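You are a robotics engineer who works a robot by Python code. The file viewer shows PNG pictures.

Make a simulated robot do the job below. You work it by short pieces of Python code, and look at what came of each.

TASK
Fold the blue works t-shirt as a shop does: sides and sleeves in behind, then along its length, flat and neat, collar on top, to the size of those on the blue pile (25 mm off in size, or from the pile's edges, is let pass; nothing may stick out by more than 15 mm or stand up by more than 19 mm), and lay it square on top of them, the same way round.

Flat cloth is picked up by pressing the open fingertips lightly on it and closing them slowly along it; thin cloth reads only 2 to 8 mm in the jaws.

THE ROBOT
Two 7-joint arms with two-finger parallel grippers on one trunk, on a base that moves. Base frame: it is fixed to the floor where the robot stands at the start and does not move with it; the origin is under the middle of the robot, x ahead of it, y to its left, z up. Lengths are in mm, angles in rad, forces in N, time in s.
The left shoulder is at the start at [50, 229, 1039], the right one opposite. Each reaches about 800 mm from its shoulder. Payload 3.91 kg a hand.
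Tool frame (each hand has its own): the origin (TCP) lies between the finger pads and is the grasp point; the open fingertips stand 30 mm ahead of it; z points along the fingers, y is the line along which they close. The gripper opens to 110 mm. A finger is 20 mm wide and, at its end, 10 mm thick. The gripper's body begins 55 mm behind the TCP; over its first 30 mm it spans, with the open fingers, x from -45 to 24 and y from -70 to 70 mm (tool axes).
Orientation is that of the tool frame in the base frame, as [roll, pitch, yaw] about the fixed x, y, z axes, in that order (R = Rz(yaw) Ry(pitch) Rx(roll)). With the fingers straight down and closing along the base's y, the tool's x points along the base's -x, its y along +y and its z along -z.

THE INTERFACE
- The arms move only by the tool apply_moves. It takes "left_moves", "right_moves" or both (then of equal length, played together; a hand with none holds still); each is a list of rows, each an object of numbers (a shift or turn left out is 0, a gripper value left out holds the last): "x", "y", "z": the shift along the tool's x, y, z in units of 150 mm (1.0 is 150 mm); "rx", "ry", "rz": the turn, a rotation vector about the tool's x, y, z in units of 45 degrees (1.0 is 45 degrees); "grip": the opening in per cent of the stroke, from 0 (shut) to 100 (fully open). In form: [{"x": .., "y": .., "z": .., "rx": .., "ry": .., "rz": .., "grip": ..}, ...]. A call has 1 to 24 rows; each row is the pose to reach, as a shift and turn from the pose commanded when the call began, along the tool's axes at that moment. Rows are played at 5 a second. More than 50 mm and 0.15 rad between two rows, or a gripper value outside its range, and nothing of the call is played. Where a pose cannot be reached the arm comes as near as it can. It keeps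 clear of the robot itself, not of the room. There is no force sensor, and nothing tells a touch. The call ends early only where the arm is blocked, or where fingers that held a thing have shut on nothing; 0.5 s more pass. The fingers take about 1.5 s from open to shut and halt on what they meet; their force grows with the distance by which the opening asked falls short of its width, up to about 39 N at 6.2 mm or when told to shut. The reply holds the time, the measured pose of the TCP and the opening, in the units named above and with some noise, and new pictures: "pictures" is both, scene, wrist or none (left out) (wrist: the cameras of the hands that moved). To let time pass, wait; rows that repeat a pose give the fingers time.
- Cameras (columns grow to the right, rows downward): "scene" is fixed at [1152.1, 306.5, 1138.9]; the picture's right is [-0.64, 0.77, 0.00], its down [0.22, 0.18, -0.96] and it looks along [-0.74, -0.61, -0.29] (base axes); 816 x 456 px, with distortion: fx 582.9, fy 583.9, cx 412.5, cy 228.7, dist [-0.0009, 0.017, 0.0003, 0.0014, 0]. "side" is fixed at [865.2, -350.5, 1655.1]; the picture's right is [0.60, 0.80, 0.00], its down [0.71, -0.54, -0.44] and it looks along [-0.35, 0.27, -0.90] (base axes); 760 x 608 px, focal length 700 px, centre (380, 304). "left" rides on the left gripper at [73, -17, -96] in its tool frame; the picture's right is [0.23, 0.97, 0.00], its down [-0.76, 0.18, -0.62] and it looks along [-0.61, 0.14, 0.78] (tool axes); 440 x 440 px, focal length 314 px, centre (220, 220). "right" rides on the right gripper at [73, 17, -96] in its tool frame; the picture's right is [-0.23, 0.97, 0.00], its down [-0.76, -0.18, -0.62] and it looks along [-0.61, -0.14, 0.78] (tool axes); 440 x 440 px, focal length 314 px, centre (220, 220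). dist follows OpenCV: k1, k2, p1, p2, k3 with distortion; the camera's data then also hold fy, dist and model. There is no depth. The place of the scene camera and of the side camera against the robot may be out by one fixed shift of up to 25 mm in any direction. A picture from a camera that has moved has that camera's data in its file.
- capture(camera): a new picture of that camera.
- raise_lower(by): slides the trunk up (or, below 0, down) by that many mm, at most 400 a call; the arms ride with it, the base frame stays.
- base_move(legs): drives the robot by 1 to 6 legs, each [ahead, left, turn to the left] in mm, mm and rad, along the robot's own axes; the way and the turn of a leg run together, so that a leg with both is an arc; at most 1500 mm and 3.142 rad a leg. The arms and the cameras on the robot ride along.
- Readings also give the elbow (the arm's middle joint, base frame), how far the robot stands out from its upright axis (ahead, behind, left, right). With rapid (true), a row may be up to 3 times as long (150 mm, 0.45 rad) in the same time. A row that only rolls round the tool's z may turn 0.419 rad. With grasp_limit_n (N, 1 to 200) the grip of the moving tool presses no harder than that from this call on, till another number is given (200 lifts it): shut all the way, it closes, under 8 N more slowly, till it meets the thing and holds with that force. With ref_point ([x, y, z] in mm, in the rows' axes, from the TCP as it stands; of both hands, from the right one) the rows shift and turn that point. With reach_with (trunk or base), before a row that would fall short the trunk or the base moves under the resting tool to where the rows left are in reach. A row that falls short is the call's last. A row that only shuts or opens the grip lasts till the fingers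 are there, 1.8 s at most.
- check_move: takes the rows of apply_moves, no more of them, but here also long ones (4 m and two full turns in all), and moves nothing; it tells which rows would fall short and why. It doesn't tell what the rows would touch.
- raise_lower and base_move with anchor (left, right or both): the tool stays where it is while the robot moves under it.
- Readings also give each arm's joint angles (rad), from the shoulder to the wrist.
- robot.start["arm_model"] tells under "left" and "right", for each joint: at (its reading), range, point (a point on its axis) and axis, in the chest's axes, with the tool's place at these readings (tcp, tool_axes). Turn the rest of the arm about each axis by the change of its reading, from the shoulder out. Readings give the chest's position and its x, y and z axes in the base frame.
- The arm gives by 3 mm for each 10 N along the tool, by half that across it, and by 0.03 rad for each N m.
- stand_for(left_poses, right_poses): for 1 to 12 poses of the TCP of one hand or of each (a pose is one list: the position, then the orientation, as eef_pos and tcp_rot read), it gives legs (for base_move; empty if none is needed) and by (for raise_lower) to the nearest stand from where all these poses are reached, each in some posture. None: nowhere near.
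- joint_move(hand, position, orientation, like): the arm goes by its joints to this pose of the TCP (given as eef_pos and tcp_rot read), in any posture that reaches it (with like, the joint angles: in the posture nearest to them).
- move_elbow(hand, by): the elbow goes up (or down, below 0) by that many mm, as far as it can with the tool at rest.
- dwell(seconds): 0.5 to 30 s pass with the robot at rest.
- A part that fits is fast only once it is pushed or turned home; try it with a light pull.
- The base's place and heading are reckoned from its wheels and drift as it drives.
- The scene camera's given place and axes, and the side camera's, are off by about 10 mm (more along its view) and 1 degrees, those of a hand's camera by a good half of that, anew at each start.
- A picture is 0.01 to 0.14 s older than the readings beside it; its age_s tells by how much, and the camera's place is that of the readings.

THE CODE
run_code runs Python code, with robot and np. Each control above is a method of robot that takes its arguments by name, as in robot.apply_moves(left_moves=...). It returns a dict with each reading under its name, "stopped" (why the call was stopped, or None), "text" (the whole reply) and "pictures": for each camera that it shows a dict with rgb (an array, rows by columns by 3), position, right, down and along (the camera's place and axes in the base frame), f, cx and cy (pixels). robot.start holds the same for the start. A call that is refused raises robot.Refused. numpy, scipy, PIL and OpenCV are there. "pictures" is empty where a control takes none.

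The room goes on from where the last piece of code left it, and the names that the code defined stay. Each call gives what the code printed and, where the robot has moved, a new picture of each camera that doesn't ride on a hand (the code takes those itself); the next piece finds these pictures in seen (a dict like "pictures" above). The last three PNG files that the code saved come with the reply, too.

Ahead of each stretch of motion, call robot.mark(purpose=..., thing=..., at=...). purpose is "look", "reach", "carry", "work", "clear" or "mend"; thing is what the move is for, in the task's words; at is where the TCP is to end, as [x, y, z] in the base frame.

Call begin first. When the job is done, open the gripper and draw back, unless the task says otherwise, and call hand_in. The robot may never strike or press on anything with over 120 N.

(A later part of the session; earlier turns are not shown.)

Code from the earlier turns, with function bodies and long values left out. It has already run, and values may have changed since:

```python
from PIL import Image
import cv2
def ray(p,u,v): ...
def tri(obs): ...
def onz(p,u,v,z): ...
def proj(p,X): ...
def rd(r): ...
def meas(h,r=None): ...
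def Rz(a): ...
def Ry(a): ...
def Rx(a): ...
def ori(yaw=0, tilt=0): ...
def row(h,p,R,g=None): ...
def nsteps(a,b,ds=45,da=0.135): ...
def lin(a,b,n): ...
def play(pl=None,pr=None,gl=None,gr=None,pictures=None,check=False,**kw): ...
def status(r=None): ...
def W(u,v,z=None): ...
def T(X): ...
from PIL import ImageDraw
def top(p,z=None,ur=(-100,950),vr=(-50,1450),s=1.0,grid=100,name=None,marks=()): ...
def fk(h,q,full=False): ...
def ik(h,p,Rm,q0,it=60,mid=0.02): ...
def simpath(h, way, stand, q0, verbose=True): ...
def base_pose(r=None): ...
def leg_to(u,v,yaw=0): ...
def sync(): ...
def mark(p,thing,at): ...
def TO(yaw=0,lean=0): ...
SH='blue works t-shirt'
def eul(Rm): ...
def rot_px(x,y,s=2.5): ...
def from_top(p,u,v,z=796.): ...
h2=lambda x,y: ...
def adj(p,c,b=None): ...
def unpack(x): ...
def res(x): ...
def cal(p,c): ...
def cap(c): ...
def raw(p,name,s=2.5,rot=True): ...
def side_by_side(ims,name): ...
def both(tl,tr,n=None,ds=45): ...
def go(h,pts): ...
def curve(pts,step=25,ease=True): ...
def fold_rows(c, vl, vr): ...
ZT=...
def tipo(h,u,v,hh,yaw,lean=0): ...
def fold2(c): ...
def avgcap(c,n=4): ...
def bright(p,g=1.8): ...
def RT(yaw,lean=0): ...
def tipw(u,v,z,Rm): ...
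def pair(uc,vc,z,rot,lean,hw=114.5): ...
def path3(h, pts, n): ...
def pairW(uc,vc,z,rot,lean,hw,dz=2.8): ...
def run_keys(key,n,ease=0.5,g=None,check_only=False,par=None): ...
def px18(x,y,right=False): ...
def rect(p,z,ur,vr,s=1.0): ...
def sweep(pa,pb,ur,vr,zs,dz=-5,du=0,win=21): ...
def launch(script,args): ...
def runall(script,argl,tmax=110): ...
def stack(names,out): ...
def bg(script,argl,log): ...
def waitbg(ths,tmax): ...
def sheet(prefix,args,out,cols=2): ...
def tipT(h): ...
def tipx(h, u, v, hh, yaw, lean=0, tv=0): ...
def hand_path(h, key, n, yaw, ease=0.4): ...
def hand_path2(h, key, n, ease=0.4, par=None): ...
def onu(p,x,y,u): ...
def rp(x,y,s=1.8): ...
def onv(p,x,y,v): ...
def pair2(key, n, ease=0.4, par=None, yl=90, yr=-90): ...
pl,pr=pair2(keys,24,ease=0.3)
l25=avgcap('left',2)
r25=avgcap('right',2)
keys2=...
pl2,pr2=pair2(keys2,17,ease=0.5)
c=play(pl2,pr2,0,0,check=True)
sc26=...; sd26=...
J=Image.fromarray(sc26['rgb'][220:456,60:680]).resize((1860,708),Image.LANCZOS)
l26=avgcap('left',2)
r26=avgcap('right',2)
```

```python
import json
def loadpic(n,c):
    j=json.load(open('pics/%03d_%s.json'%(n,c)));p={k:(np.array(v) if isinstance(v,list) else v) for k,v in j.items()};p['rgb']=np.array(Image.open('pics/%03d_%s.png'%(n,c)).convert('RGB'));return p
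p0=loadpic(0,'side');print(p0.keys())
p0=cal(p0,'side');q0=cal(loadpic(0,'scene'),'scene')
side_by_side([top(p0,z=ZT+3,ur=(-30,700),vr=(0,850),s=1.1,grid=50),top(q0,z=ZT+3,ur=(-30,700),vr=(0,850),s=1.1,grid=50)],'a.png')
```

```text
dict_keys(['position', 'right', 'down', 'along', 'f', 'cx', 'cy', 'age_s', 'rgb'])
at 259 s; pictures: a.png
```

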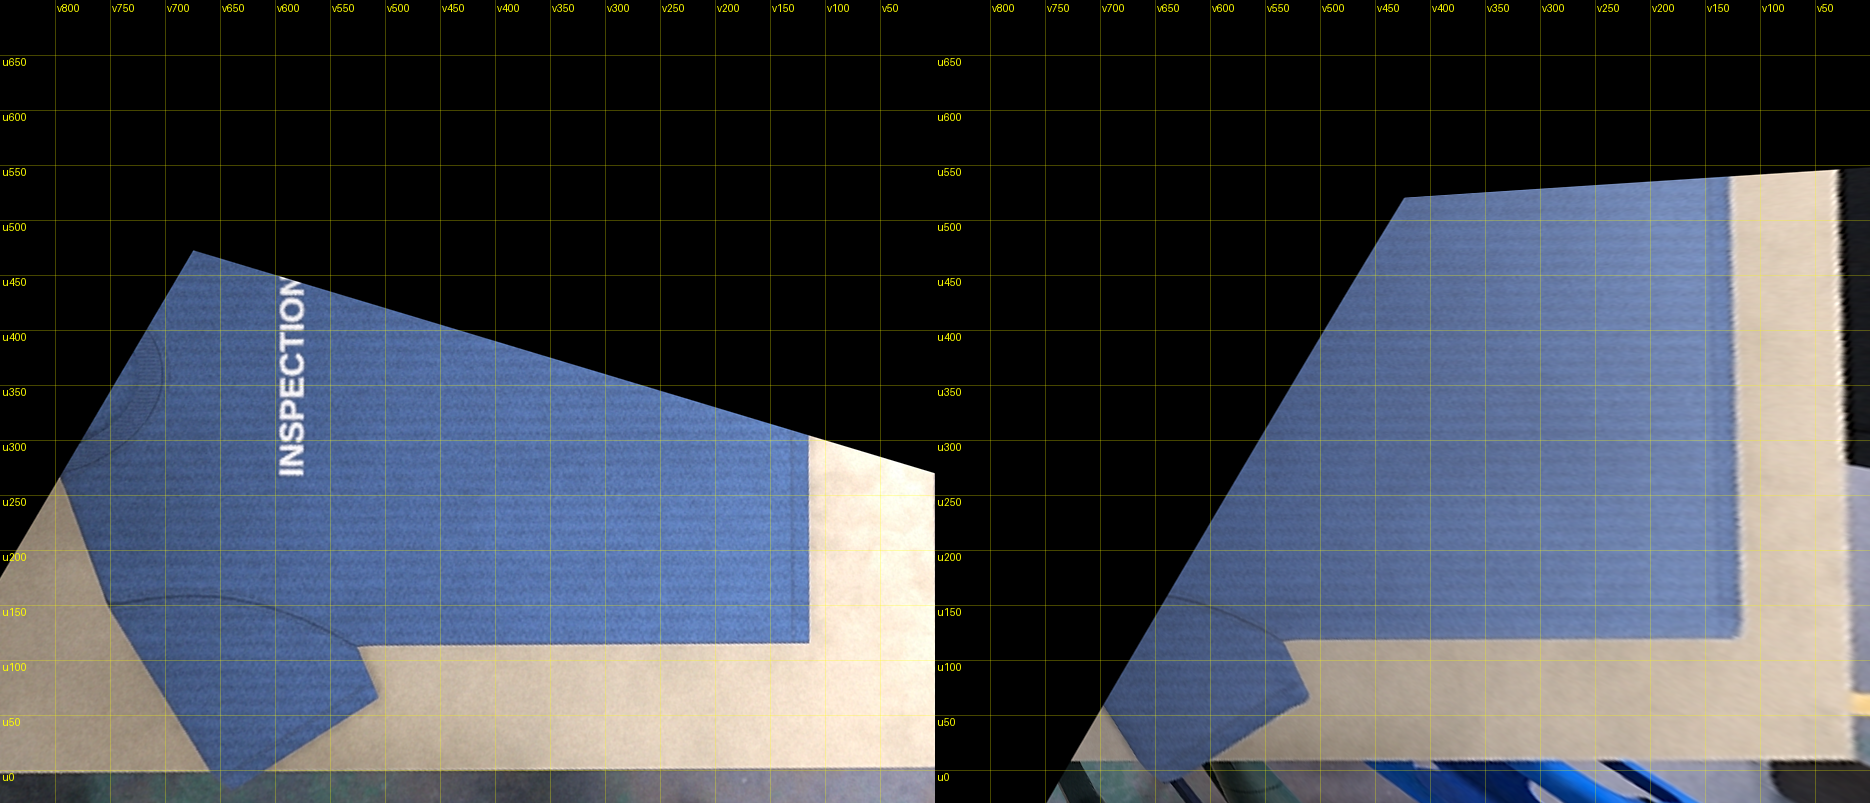

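```python
key=[(62,12,20,740,101),(58,12,20,734,124)]
pl,pr=pair2(key,3,par=[0,1])
pl+= [pl[-1]]*2; pr+=[pr[-1]]*2
g=[0,0,0,13,24]
pl2=hand_path2('left',[(58,734,9.4,90,20,0),(52,736,45,90,17,0),(90,735,95,90,10,0),(170,715,120,90,3,0),(215,700,115,90,0,0)],9,par=[0,1,2,3,3.7])
pr2=hand_path2('right',[(58,124,14.6,-90,20,0),(52,122,50,-90,17,0),(90,125,100,-90,10,0),(175,150,125,-90,3,0),(225,170,120,-90,0,0)],9,par=[0,1,2,3,3.7])
g2=[26,28,32,36,40,44,45,45,45]
c=play(pl+pl2,pr+pr2,g+g2,g+g2,check=True);print(c)
if 'fall short' not in c:
    mark('clear',SH,pl2[-1][0])
    r=play(pl+pl2,pr+pr2,g+g2,g+g2);status()
    sd27=avgcap('side',3);sc27=avgcap('scene',3);l27=avgcap('left',3);r27=avgcap('right',3)
    top(sd27,z=ZT+3,ur=(20,400),vr=(40,800),s=2.4,grid=50,name='a.png')
    side_by_side([top(l27,z=ZT+4,ur=(20,400),vr=(600,850),s=2.6,grid=50),top(r27,z=ZT+8,ur=(20,400),vr=(20,270),s=2.6,grid=50)],'b.png')
    side_by_side([raw(l27,None,1.8),raw(r27,None,1.8)],'c.png')
```

```text
every row is in reach
left [843.6 123.  951.2] err [ 0.2 -0.3  0.2] ang 0.003 grip 48.0 q [1.073, 0.785, -1.328, 1.73, -1.932, 1.51, -0.658] elb [736.1, 402.2, 1167.0]
right [ 671.  -377.4  950.1] err [-0.6  0.8 -0.6] ang 0.004 grip 48.8 q [1.148, 1.005, -1.422, 1.642, -1.813, 1.381, -0.932] elb [384.9, -442.8, 1201.9]
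t 263.5 base [344.1, 85.0, -0.348] chest [344.8, 82.4, 1274.2]
at 264 s; pictures: scene, side, a.png, b.png, c.png
```

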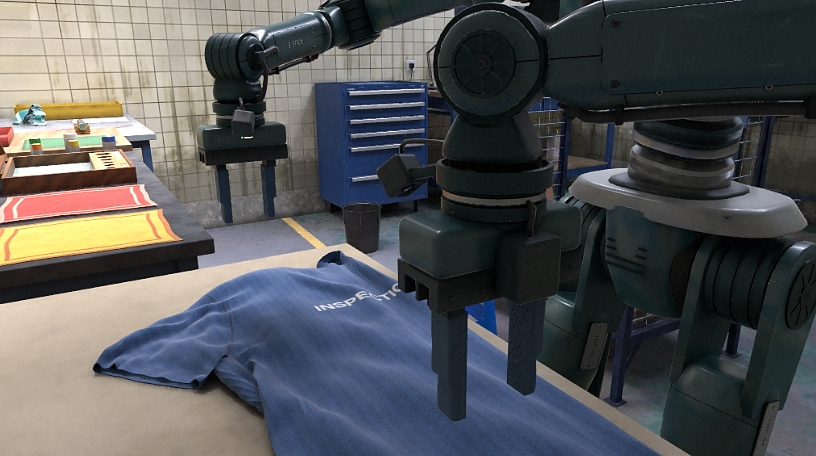

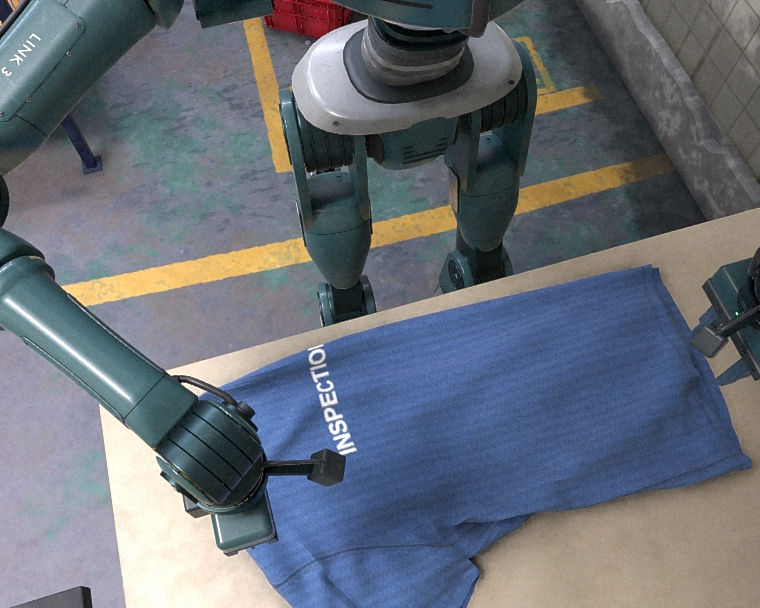

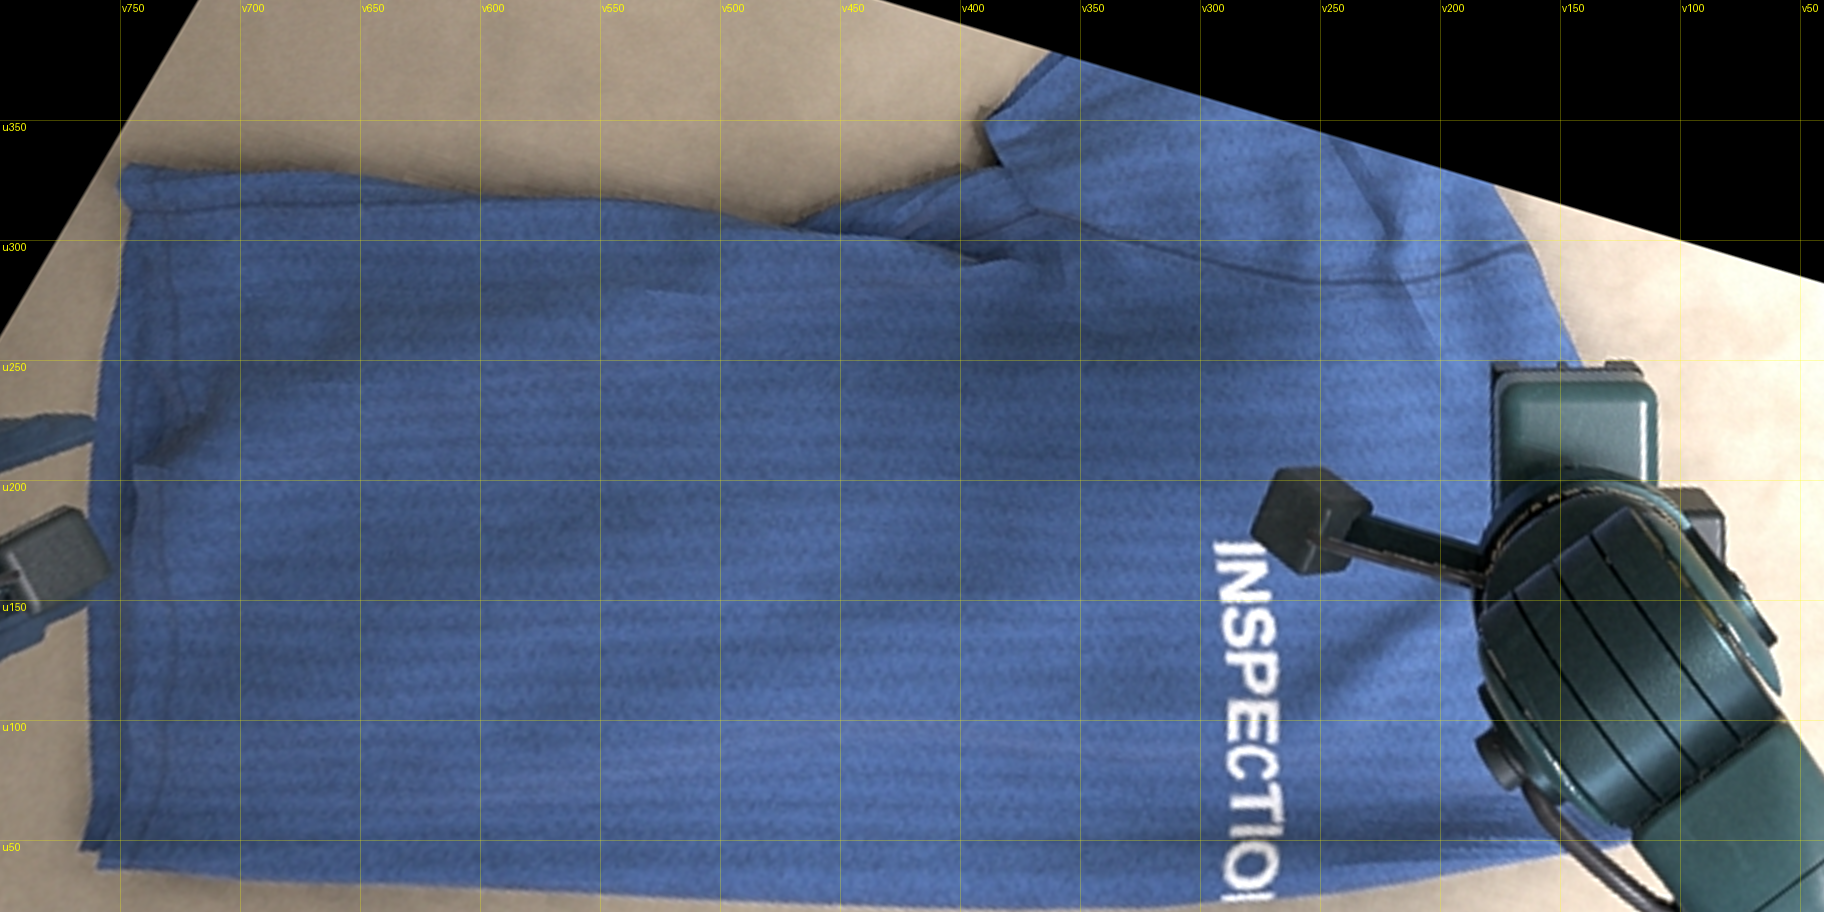

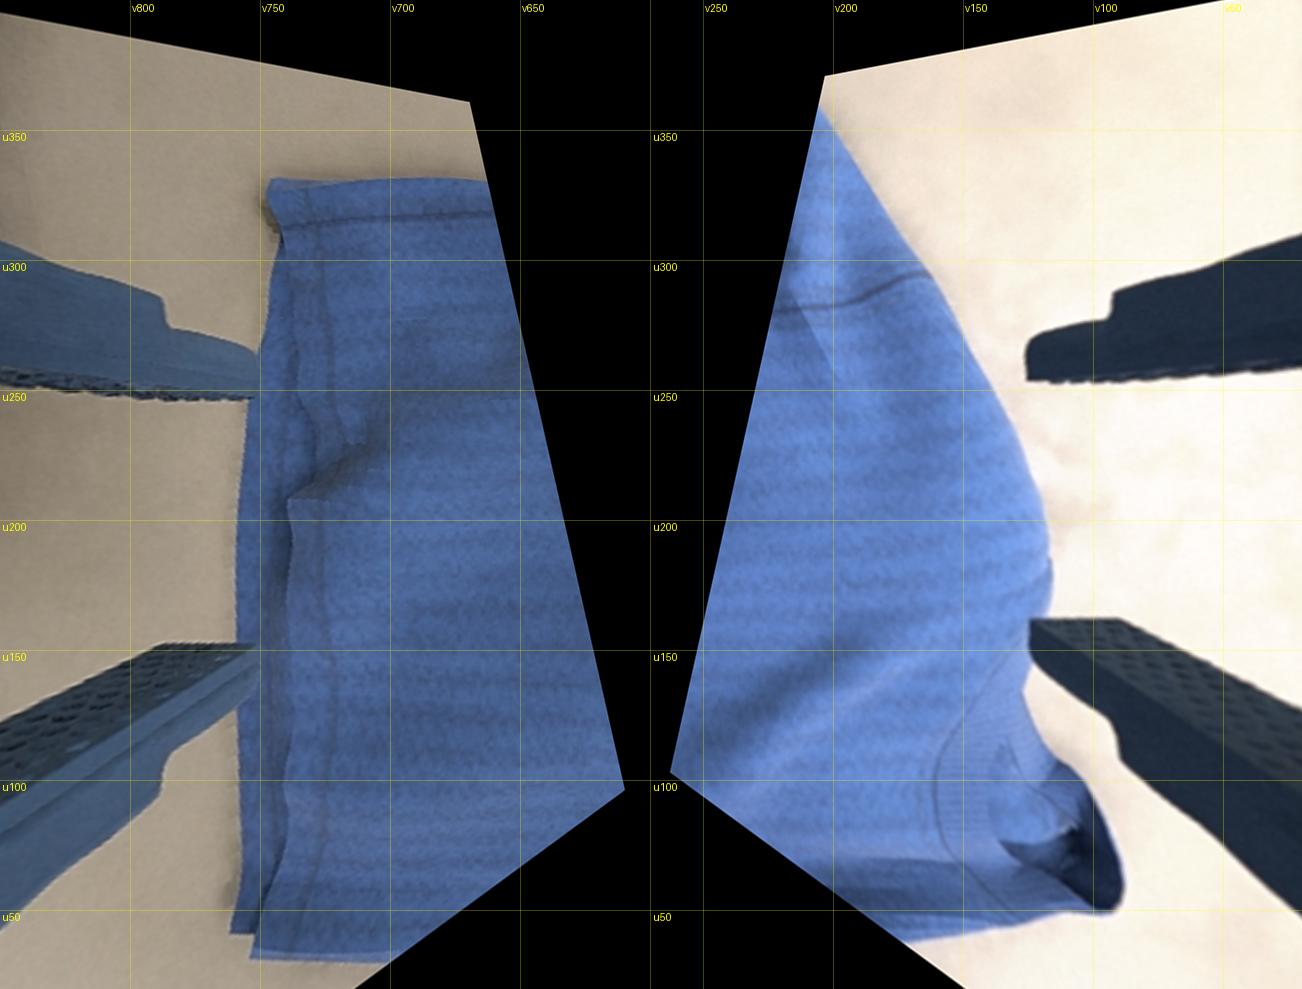

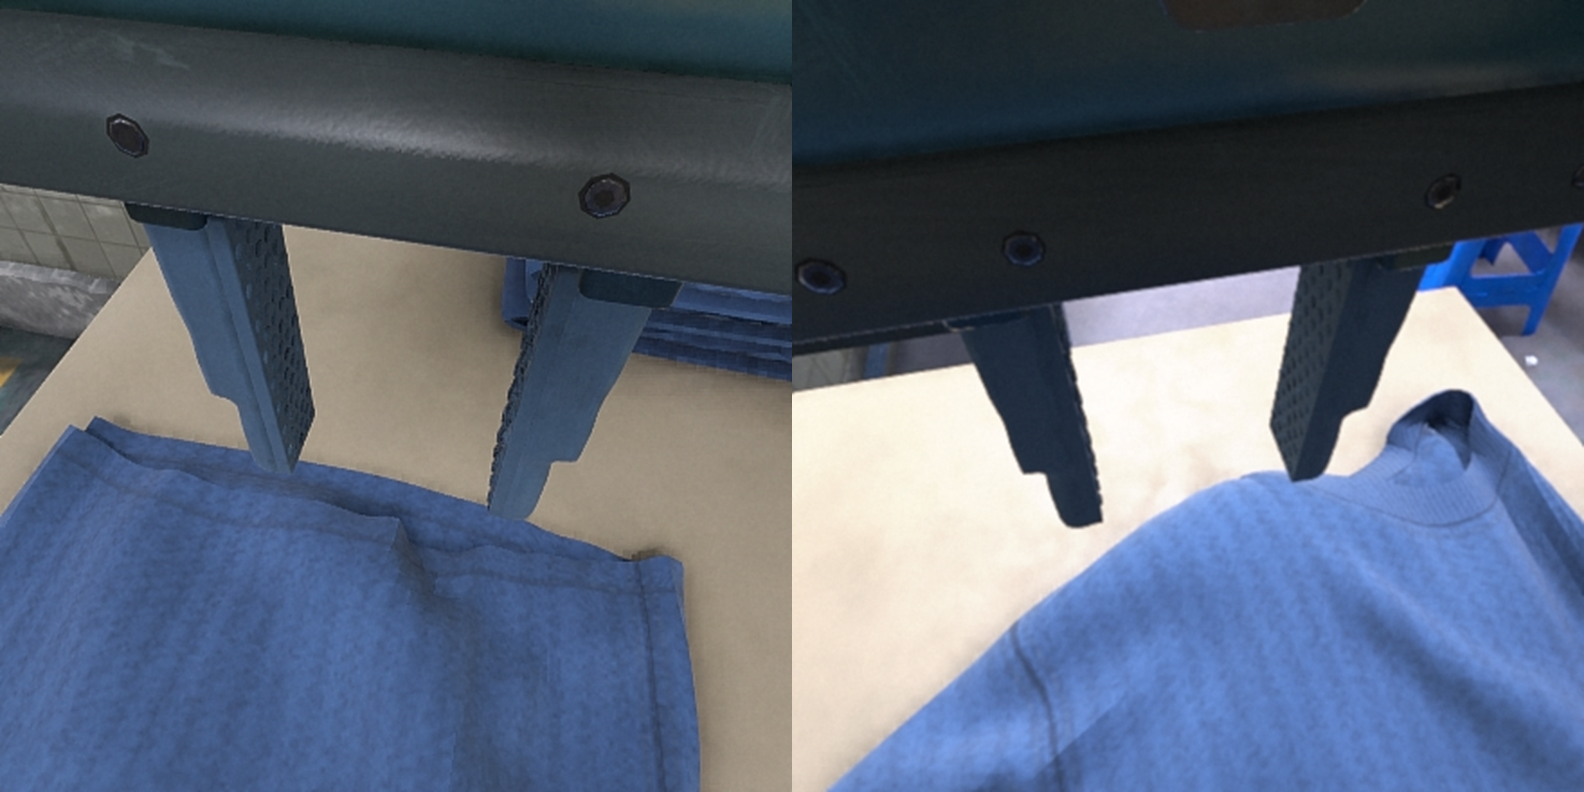

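```python
yr=-78
dr=np.array([np.cos(np.radians(12)),np.sin(np.radians(12))])
pr=hand_path2('right',[(225,170,120,-90,0,0),(225,155,60,-82,0,0),(225,149,18,yr,0,0),(225,149,-2,yr,0,0)],6,par=[0,1,2,3],ease=0.2)
gr=[43,43,42,42,42,42]
for g in [37,32,26,20,14,0,0,0]:
    s=(46-max(g*1.1,5))/2
    pr.append(tipo('right',225-s*dr[0],149-s*dr[1],-2,yr));gr.append(g)
pl=hand_path2('left',[(215,700,115,90,0,0),(262,710,62,90,0,0),(277,715,18,90,0,0),(278,715,-1.5,90,0,0)],6,par=[0,1,2,3],ease=0.2)
for t in [0.12,0.35,0.62,0.86,1.0]: pl.append(tipo('left',278+70*t,715+4*t,-1.5,90))
pl+=[tipo('left',348,719,12,90),tipo('left',335,715,36,90),tipo('left',305,710,48,90)]
gl=[44]*14
c=play(pl,pr,gl,gr,check=True);print(c)
if 'fall short' not in c:
    mark('work',SH,pr[-1][0])
    r=play(pl,pr,gl,gr);status()
    sd28=avgcap('side',3);l28=avgcap('left',3);r28=avgcap('right',2)
    top(sd28,z=ZT+3,ur=(0,460),vr=(40,800),s=2.4,grid=50,name='a.png')
    top(l28,z=ZT+4,ur=(100,460),vr=(600,850),s=2.6,grid=50,name='b.png')
    side_by_side([raw(l28,None,1.8),raw(r28,None,1.8)],'c.png')
```

```text
every row is in reach
left [931.1 102.3 884.5] err [-0.3  0.4  0.5] ang 0.002 grip 48.0 q [1.075, 0.541, -1.361, 1.157, -1.939, 1.353, -0.958] elb [749.1, 331.0, 1147.0]
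right [ 646.  -394.8  832.7] err [1.9 0.3 4. ] ang 0.007 grip 6.6 q [0.951, 0.951, -1.492, 1.449, -1.899, 1.103, -1.22] elb [380.9, -430.8, 1162.1]
t 266.9 base [344.1, 85.0, -0.348] chest [344.5, 83.0, 1274.1]
at 267 s; pictures: scene, side, a.png, b.png, c.png
```

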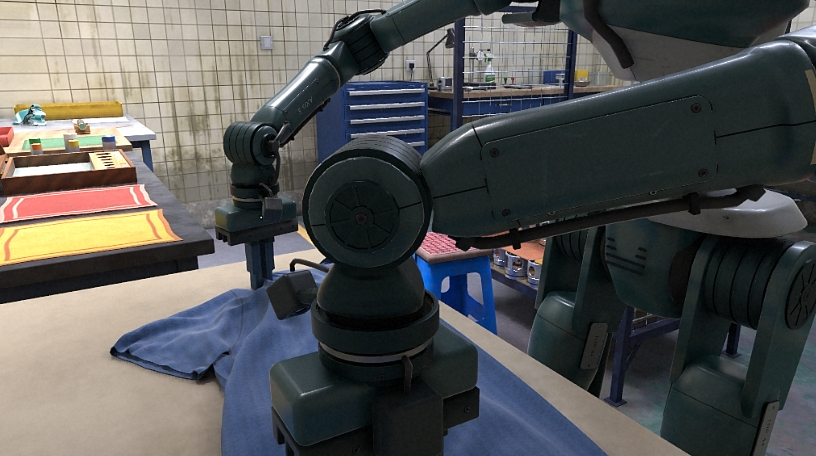

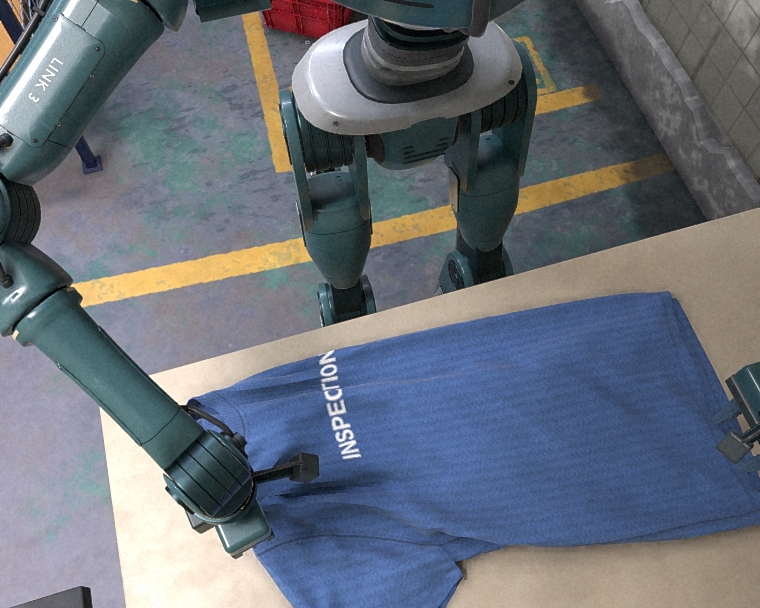

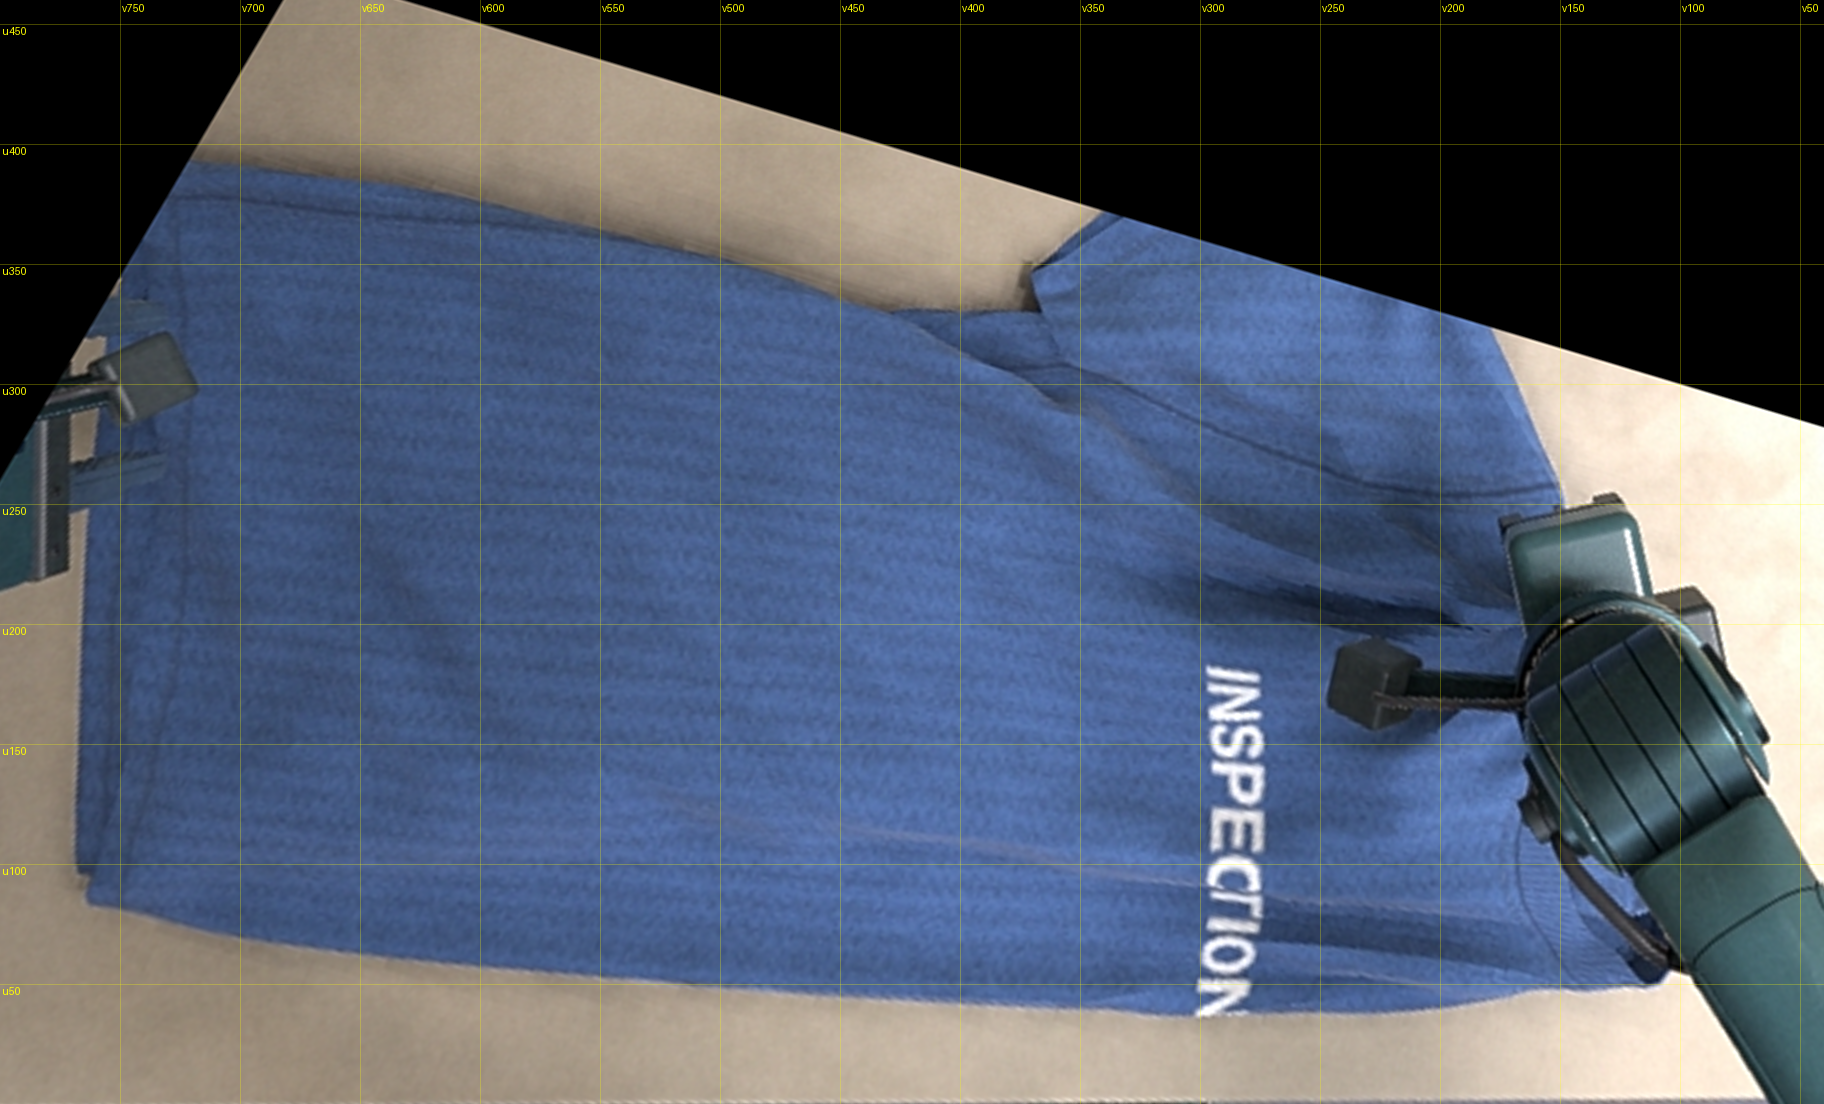

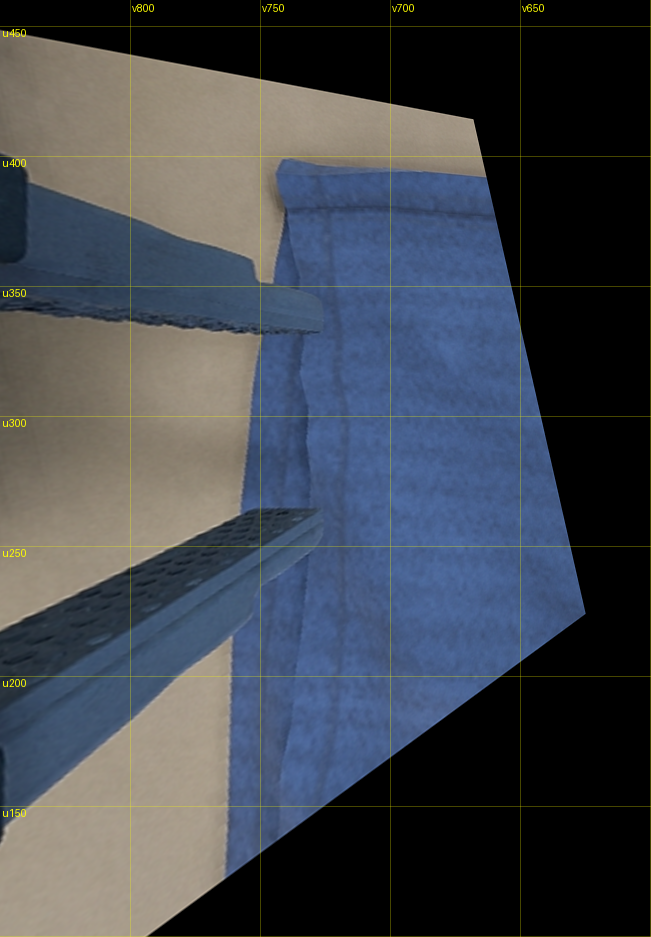

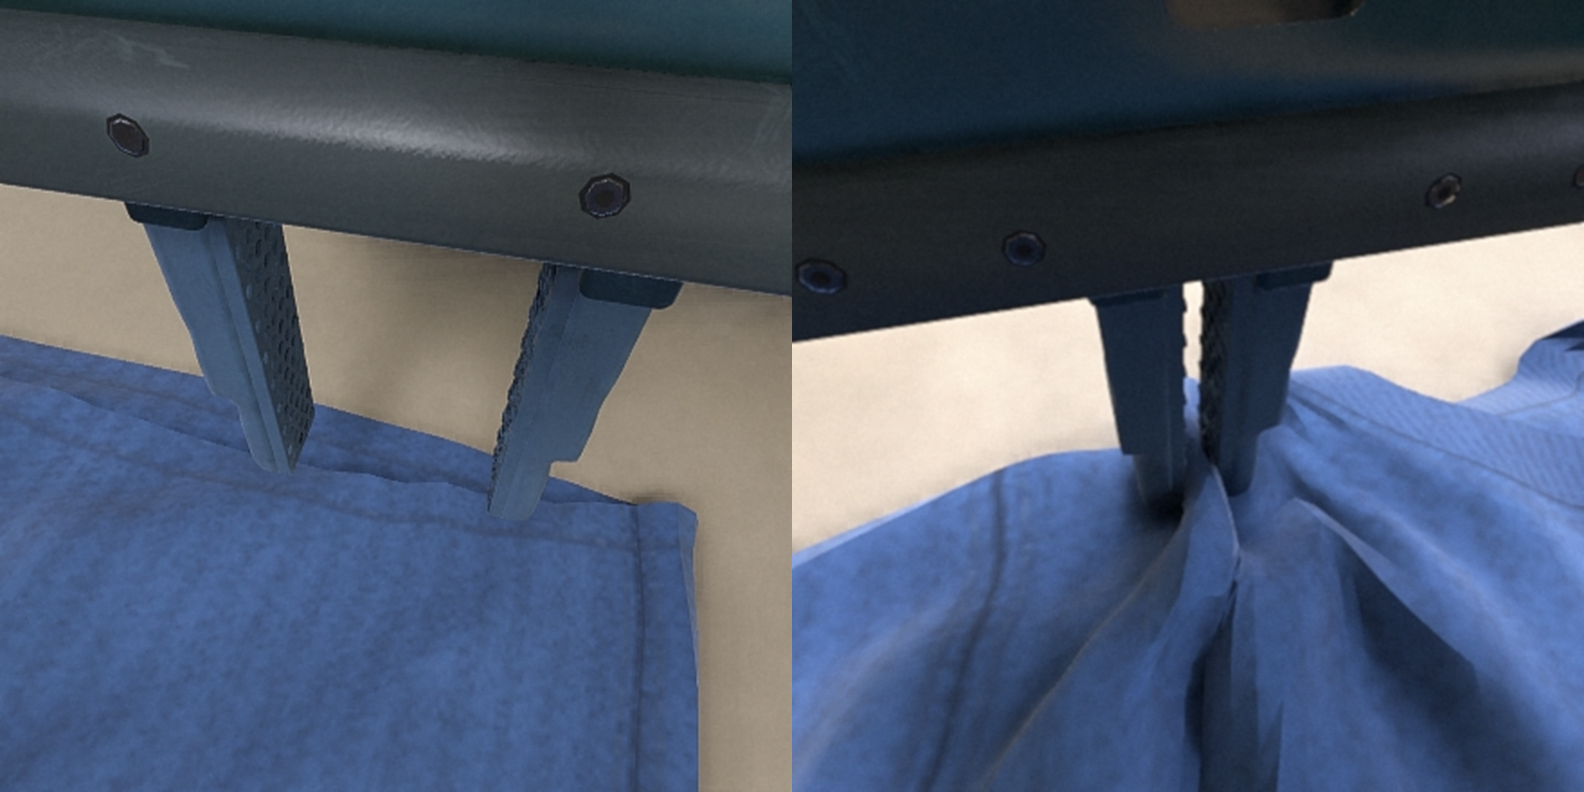

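```python
def enh(I,sig=3,gain=5,big=40):
    a=np.array(I.convert('RGB')).astype(float);b=a[...,2]
    m=((a[...,2]-a[...,0])>30).astype(float)
    s=cv2.GaussianBlur(b*m,(0,0),sig)/(cv2.GaussianBlur(m,(0,0),sig)+1e-6);l=cv2.GaussianBlur(b*m,(0,0),big)/(cv2.GaussianBlur(m,(0,0),big)+1e-6)
    o=np.clip(128+gain*128*(s/(l+1e-6)-1),0,255)*m
    return Image.fromarray(o.astype('u1')).convert('RGB')
sd28=avgcap('side',8)
A=enh(top(sd27,z=ZT+3,ur=(0,460),vr=(40,800),s=1.6,grid=0),4,5,80);B=enh(top(sd28,z=ZT+3,ur=(0,460),vr=(40,800),s=1.6,grid=0),4,5,80)
I=Image.new('RGB',(A.width,A.height*2));I.paste(A,(0,0));I.paste(B,(0,A.height))
d=ImageDraw.Draw(I)
for k in (0,1):
    for u in range(50,460,50): d.text((2,k*A.height+(460-u)*1.6),'-%d'%u,fill=(255,255,0))
    for v in range(100,800,100): d.text(((800-v)*1.6,k*A.height+2),'|%d'%v,fill=(255,255,0))
I.save('a.png')
r28=avgcap('right',6)
J=raw(r28,None,4).crop((500,650,1500,1760));J=Image.fromarray(np.clip((np.array(J)/255.)**0.7*255,0,255).astype('u1'));J.save('b.png')
```

```text
at 267 s; pictures: a.png, b.png
```

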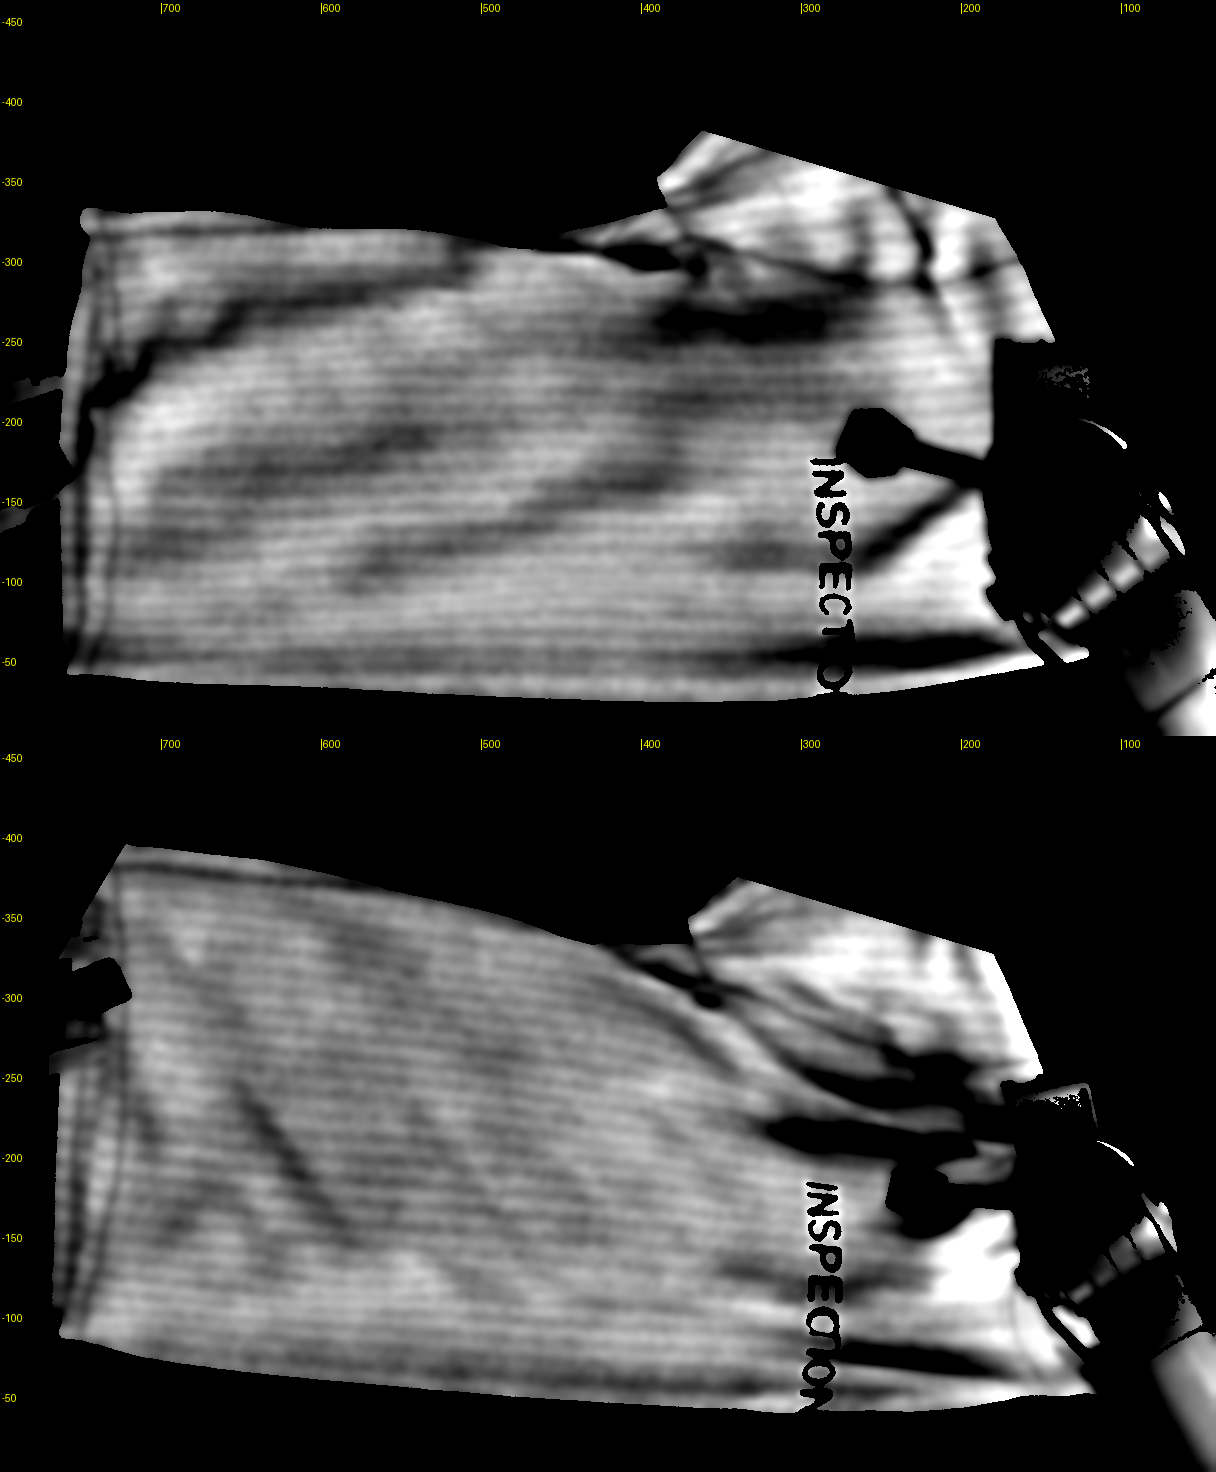

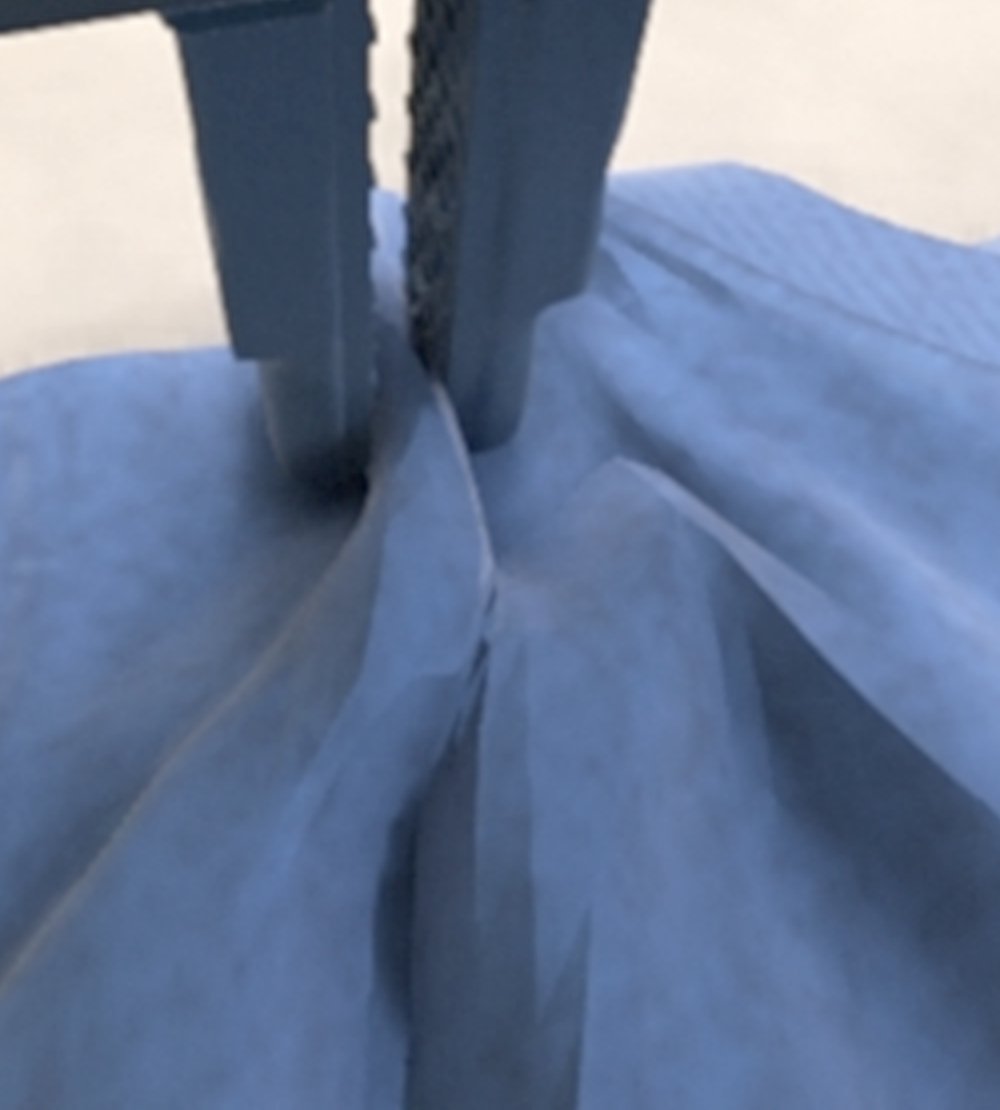

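```python
pl=hand_path2('left',[(305,710,48,90,0,0),(286,713,22,90,0,0),(283,713,-2.5,90,0,0)],4,par=[0,1,2],ease=0.2)
gl=[43,43,43,43]
for g in [37,32,26,20,14,0,0,0]:
    s=(47-max(g*1.1,5))/2
    pl.append(tipo('left',283-s,713,-2.5,90));gl.append(g)
c=play(pl,None,gl,None,check=True);print(c)
mark('reach',SH,pl[-1][0])
r=play(pl,None,gl,None);status()
l29=avgcap('left',2);raw(l29,'b.png',2)
print(tipT('left'),tipT('right'))
```

```text
every row is in reach
left [893.6 118.6 836.7] err [ 1.5 -0.8  3.2] ang 0.011 grip 4.7 q [0.969, 0.604, -1.398, 1.271, -2.002, 1.251, -0.88] elb [733.1, 354.1, 1126.0]
right [ 645.9 -394.9  832.6] err [1.8 0.2 3.9] ang 0.007 grip 6.6 q [0.951, 0.951, -1.492, 1.449, -1.899, 1.103, -1.222] elb [381.2, -430.9, 1161.0]
t 269.4 base [344.2, 85.0, -0.348] chest [344.1, 83.0, 1274.1]
[262.  713.  803.5] [204.9 144.7 798.7]
at 269 s; pictures: scene, side, b.png
```

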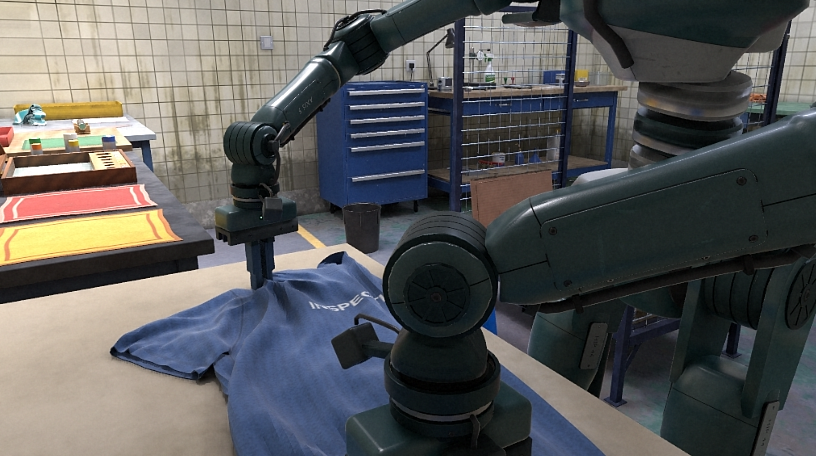

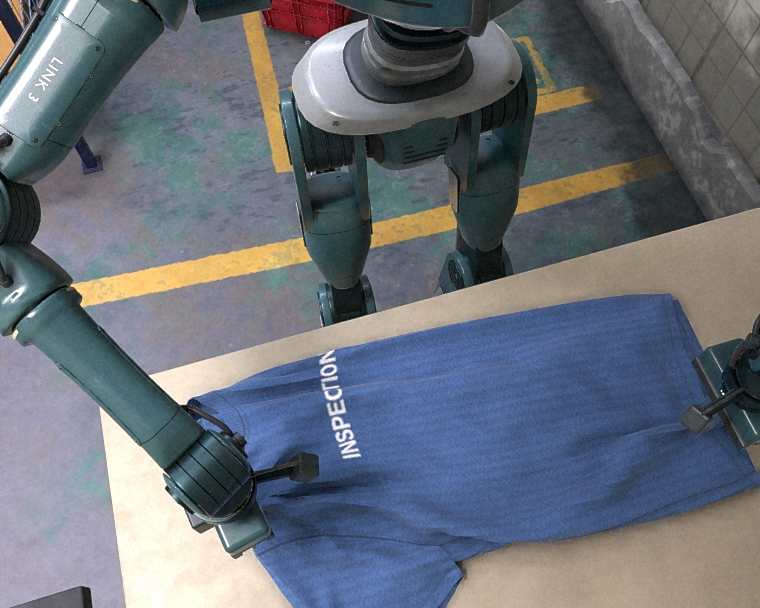

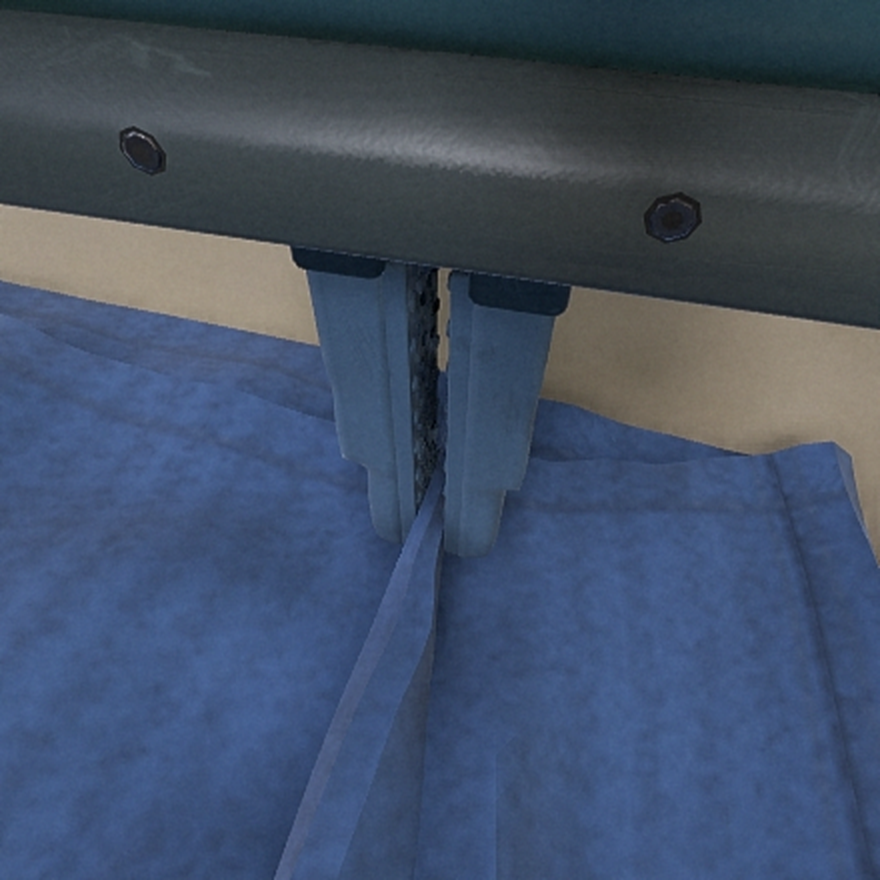

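```python
par=[0,1,2,3,4]
pl=hand_path2('left',[(262,713,-2.5,90,0,0),(255,716,45,90,0,0),(225,722,115,90,3,0),(175,726,178,90,7,0),(125,727,215,90,10,0)],14,par=par)
pr=hand_path2('right',[(205,144.7,-2,-78,0,0),(203,138,48,-83,0,0),(182,129,120,-88,3,0),(145,125,183,-90,7,0),(105,124,220,-90,10,0)],14,par=par)
c=play(pl,pr,0,0,check=True);print(c)
if 'fall short' not in c:
    mark('work',SH,pl[-1][0])
    r=play(pl,pr,0,0);status()
    sd30=avgcap('side',3);sc30=avgcap('scene',3);l30=avgcap('left',2);r30=avgcap('right',2)
    top(sd30,z=ZT+3,ur=(-100,460),vr=(0,850),s=2.0,grid=50,name='a.png')
    Image.fromarray(sc30['rgb'][60:456,60:760]).resize((1750,990),Image.LANCZOS).save('b.png')
    side_by_side([raw(l30,None,1.8),raw(r30,None,1.8)],'c.png')
```

```text
every row is in reach
left [ 763.2  180.8 1051. ] err [-0.  -0.4  0.5] ang 0.003 grip 4.3 q [1.131, 1.134, -1.227, 2.328, -1.904, 1.58, -0.421] elb [692.9, 489.9, 1217.1]
right [ 537.  -378.3 1050.4] err [-1.2  0.3  0.2] ang 0.004 grip 6.2 q [1.129, 1.595, -1.274, 2.272, -1.768, 1.321, -0.871] elb [219.1, -446.1, 1274.1]
t 273.4 base [344.1, 85.0, -0.348] chest [344.8, 82.7, 1274.3]
at 274 s; pictures: scene, side, a.png, b.png, c.png
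```

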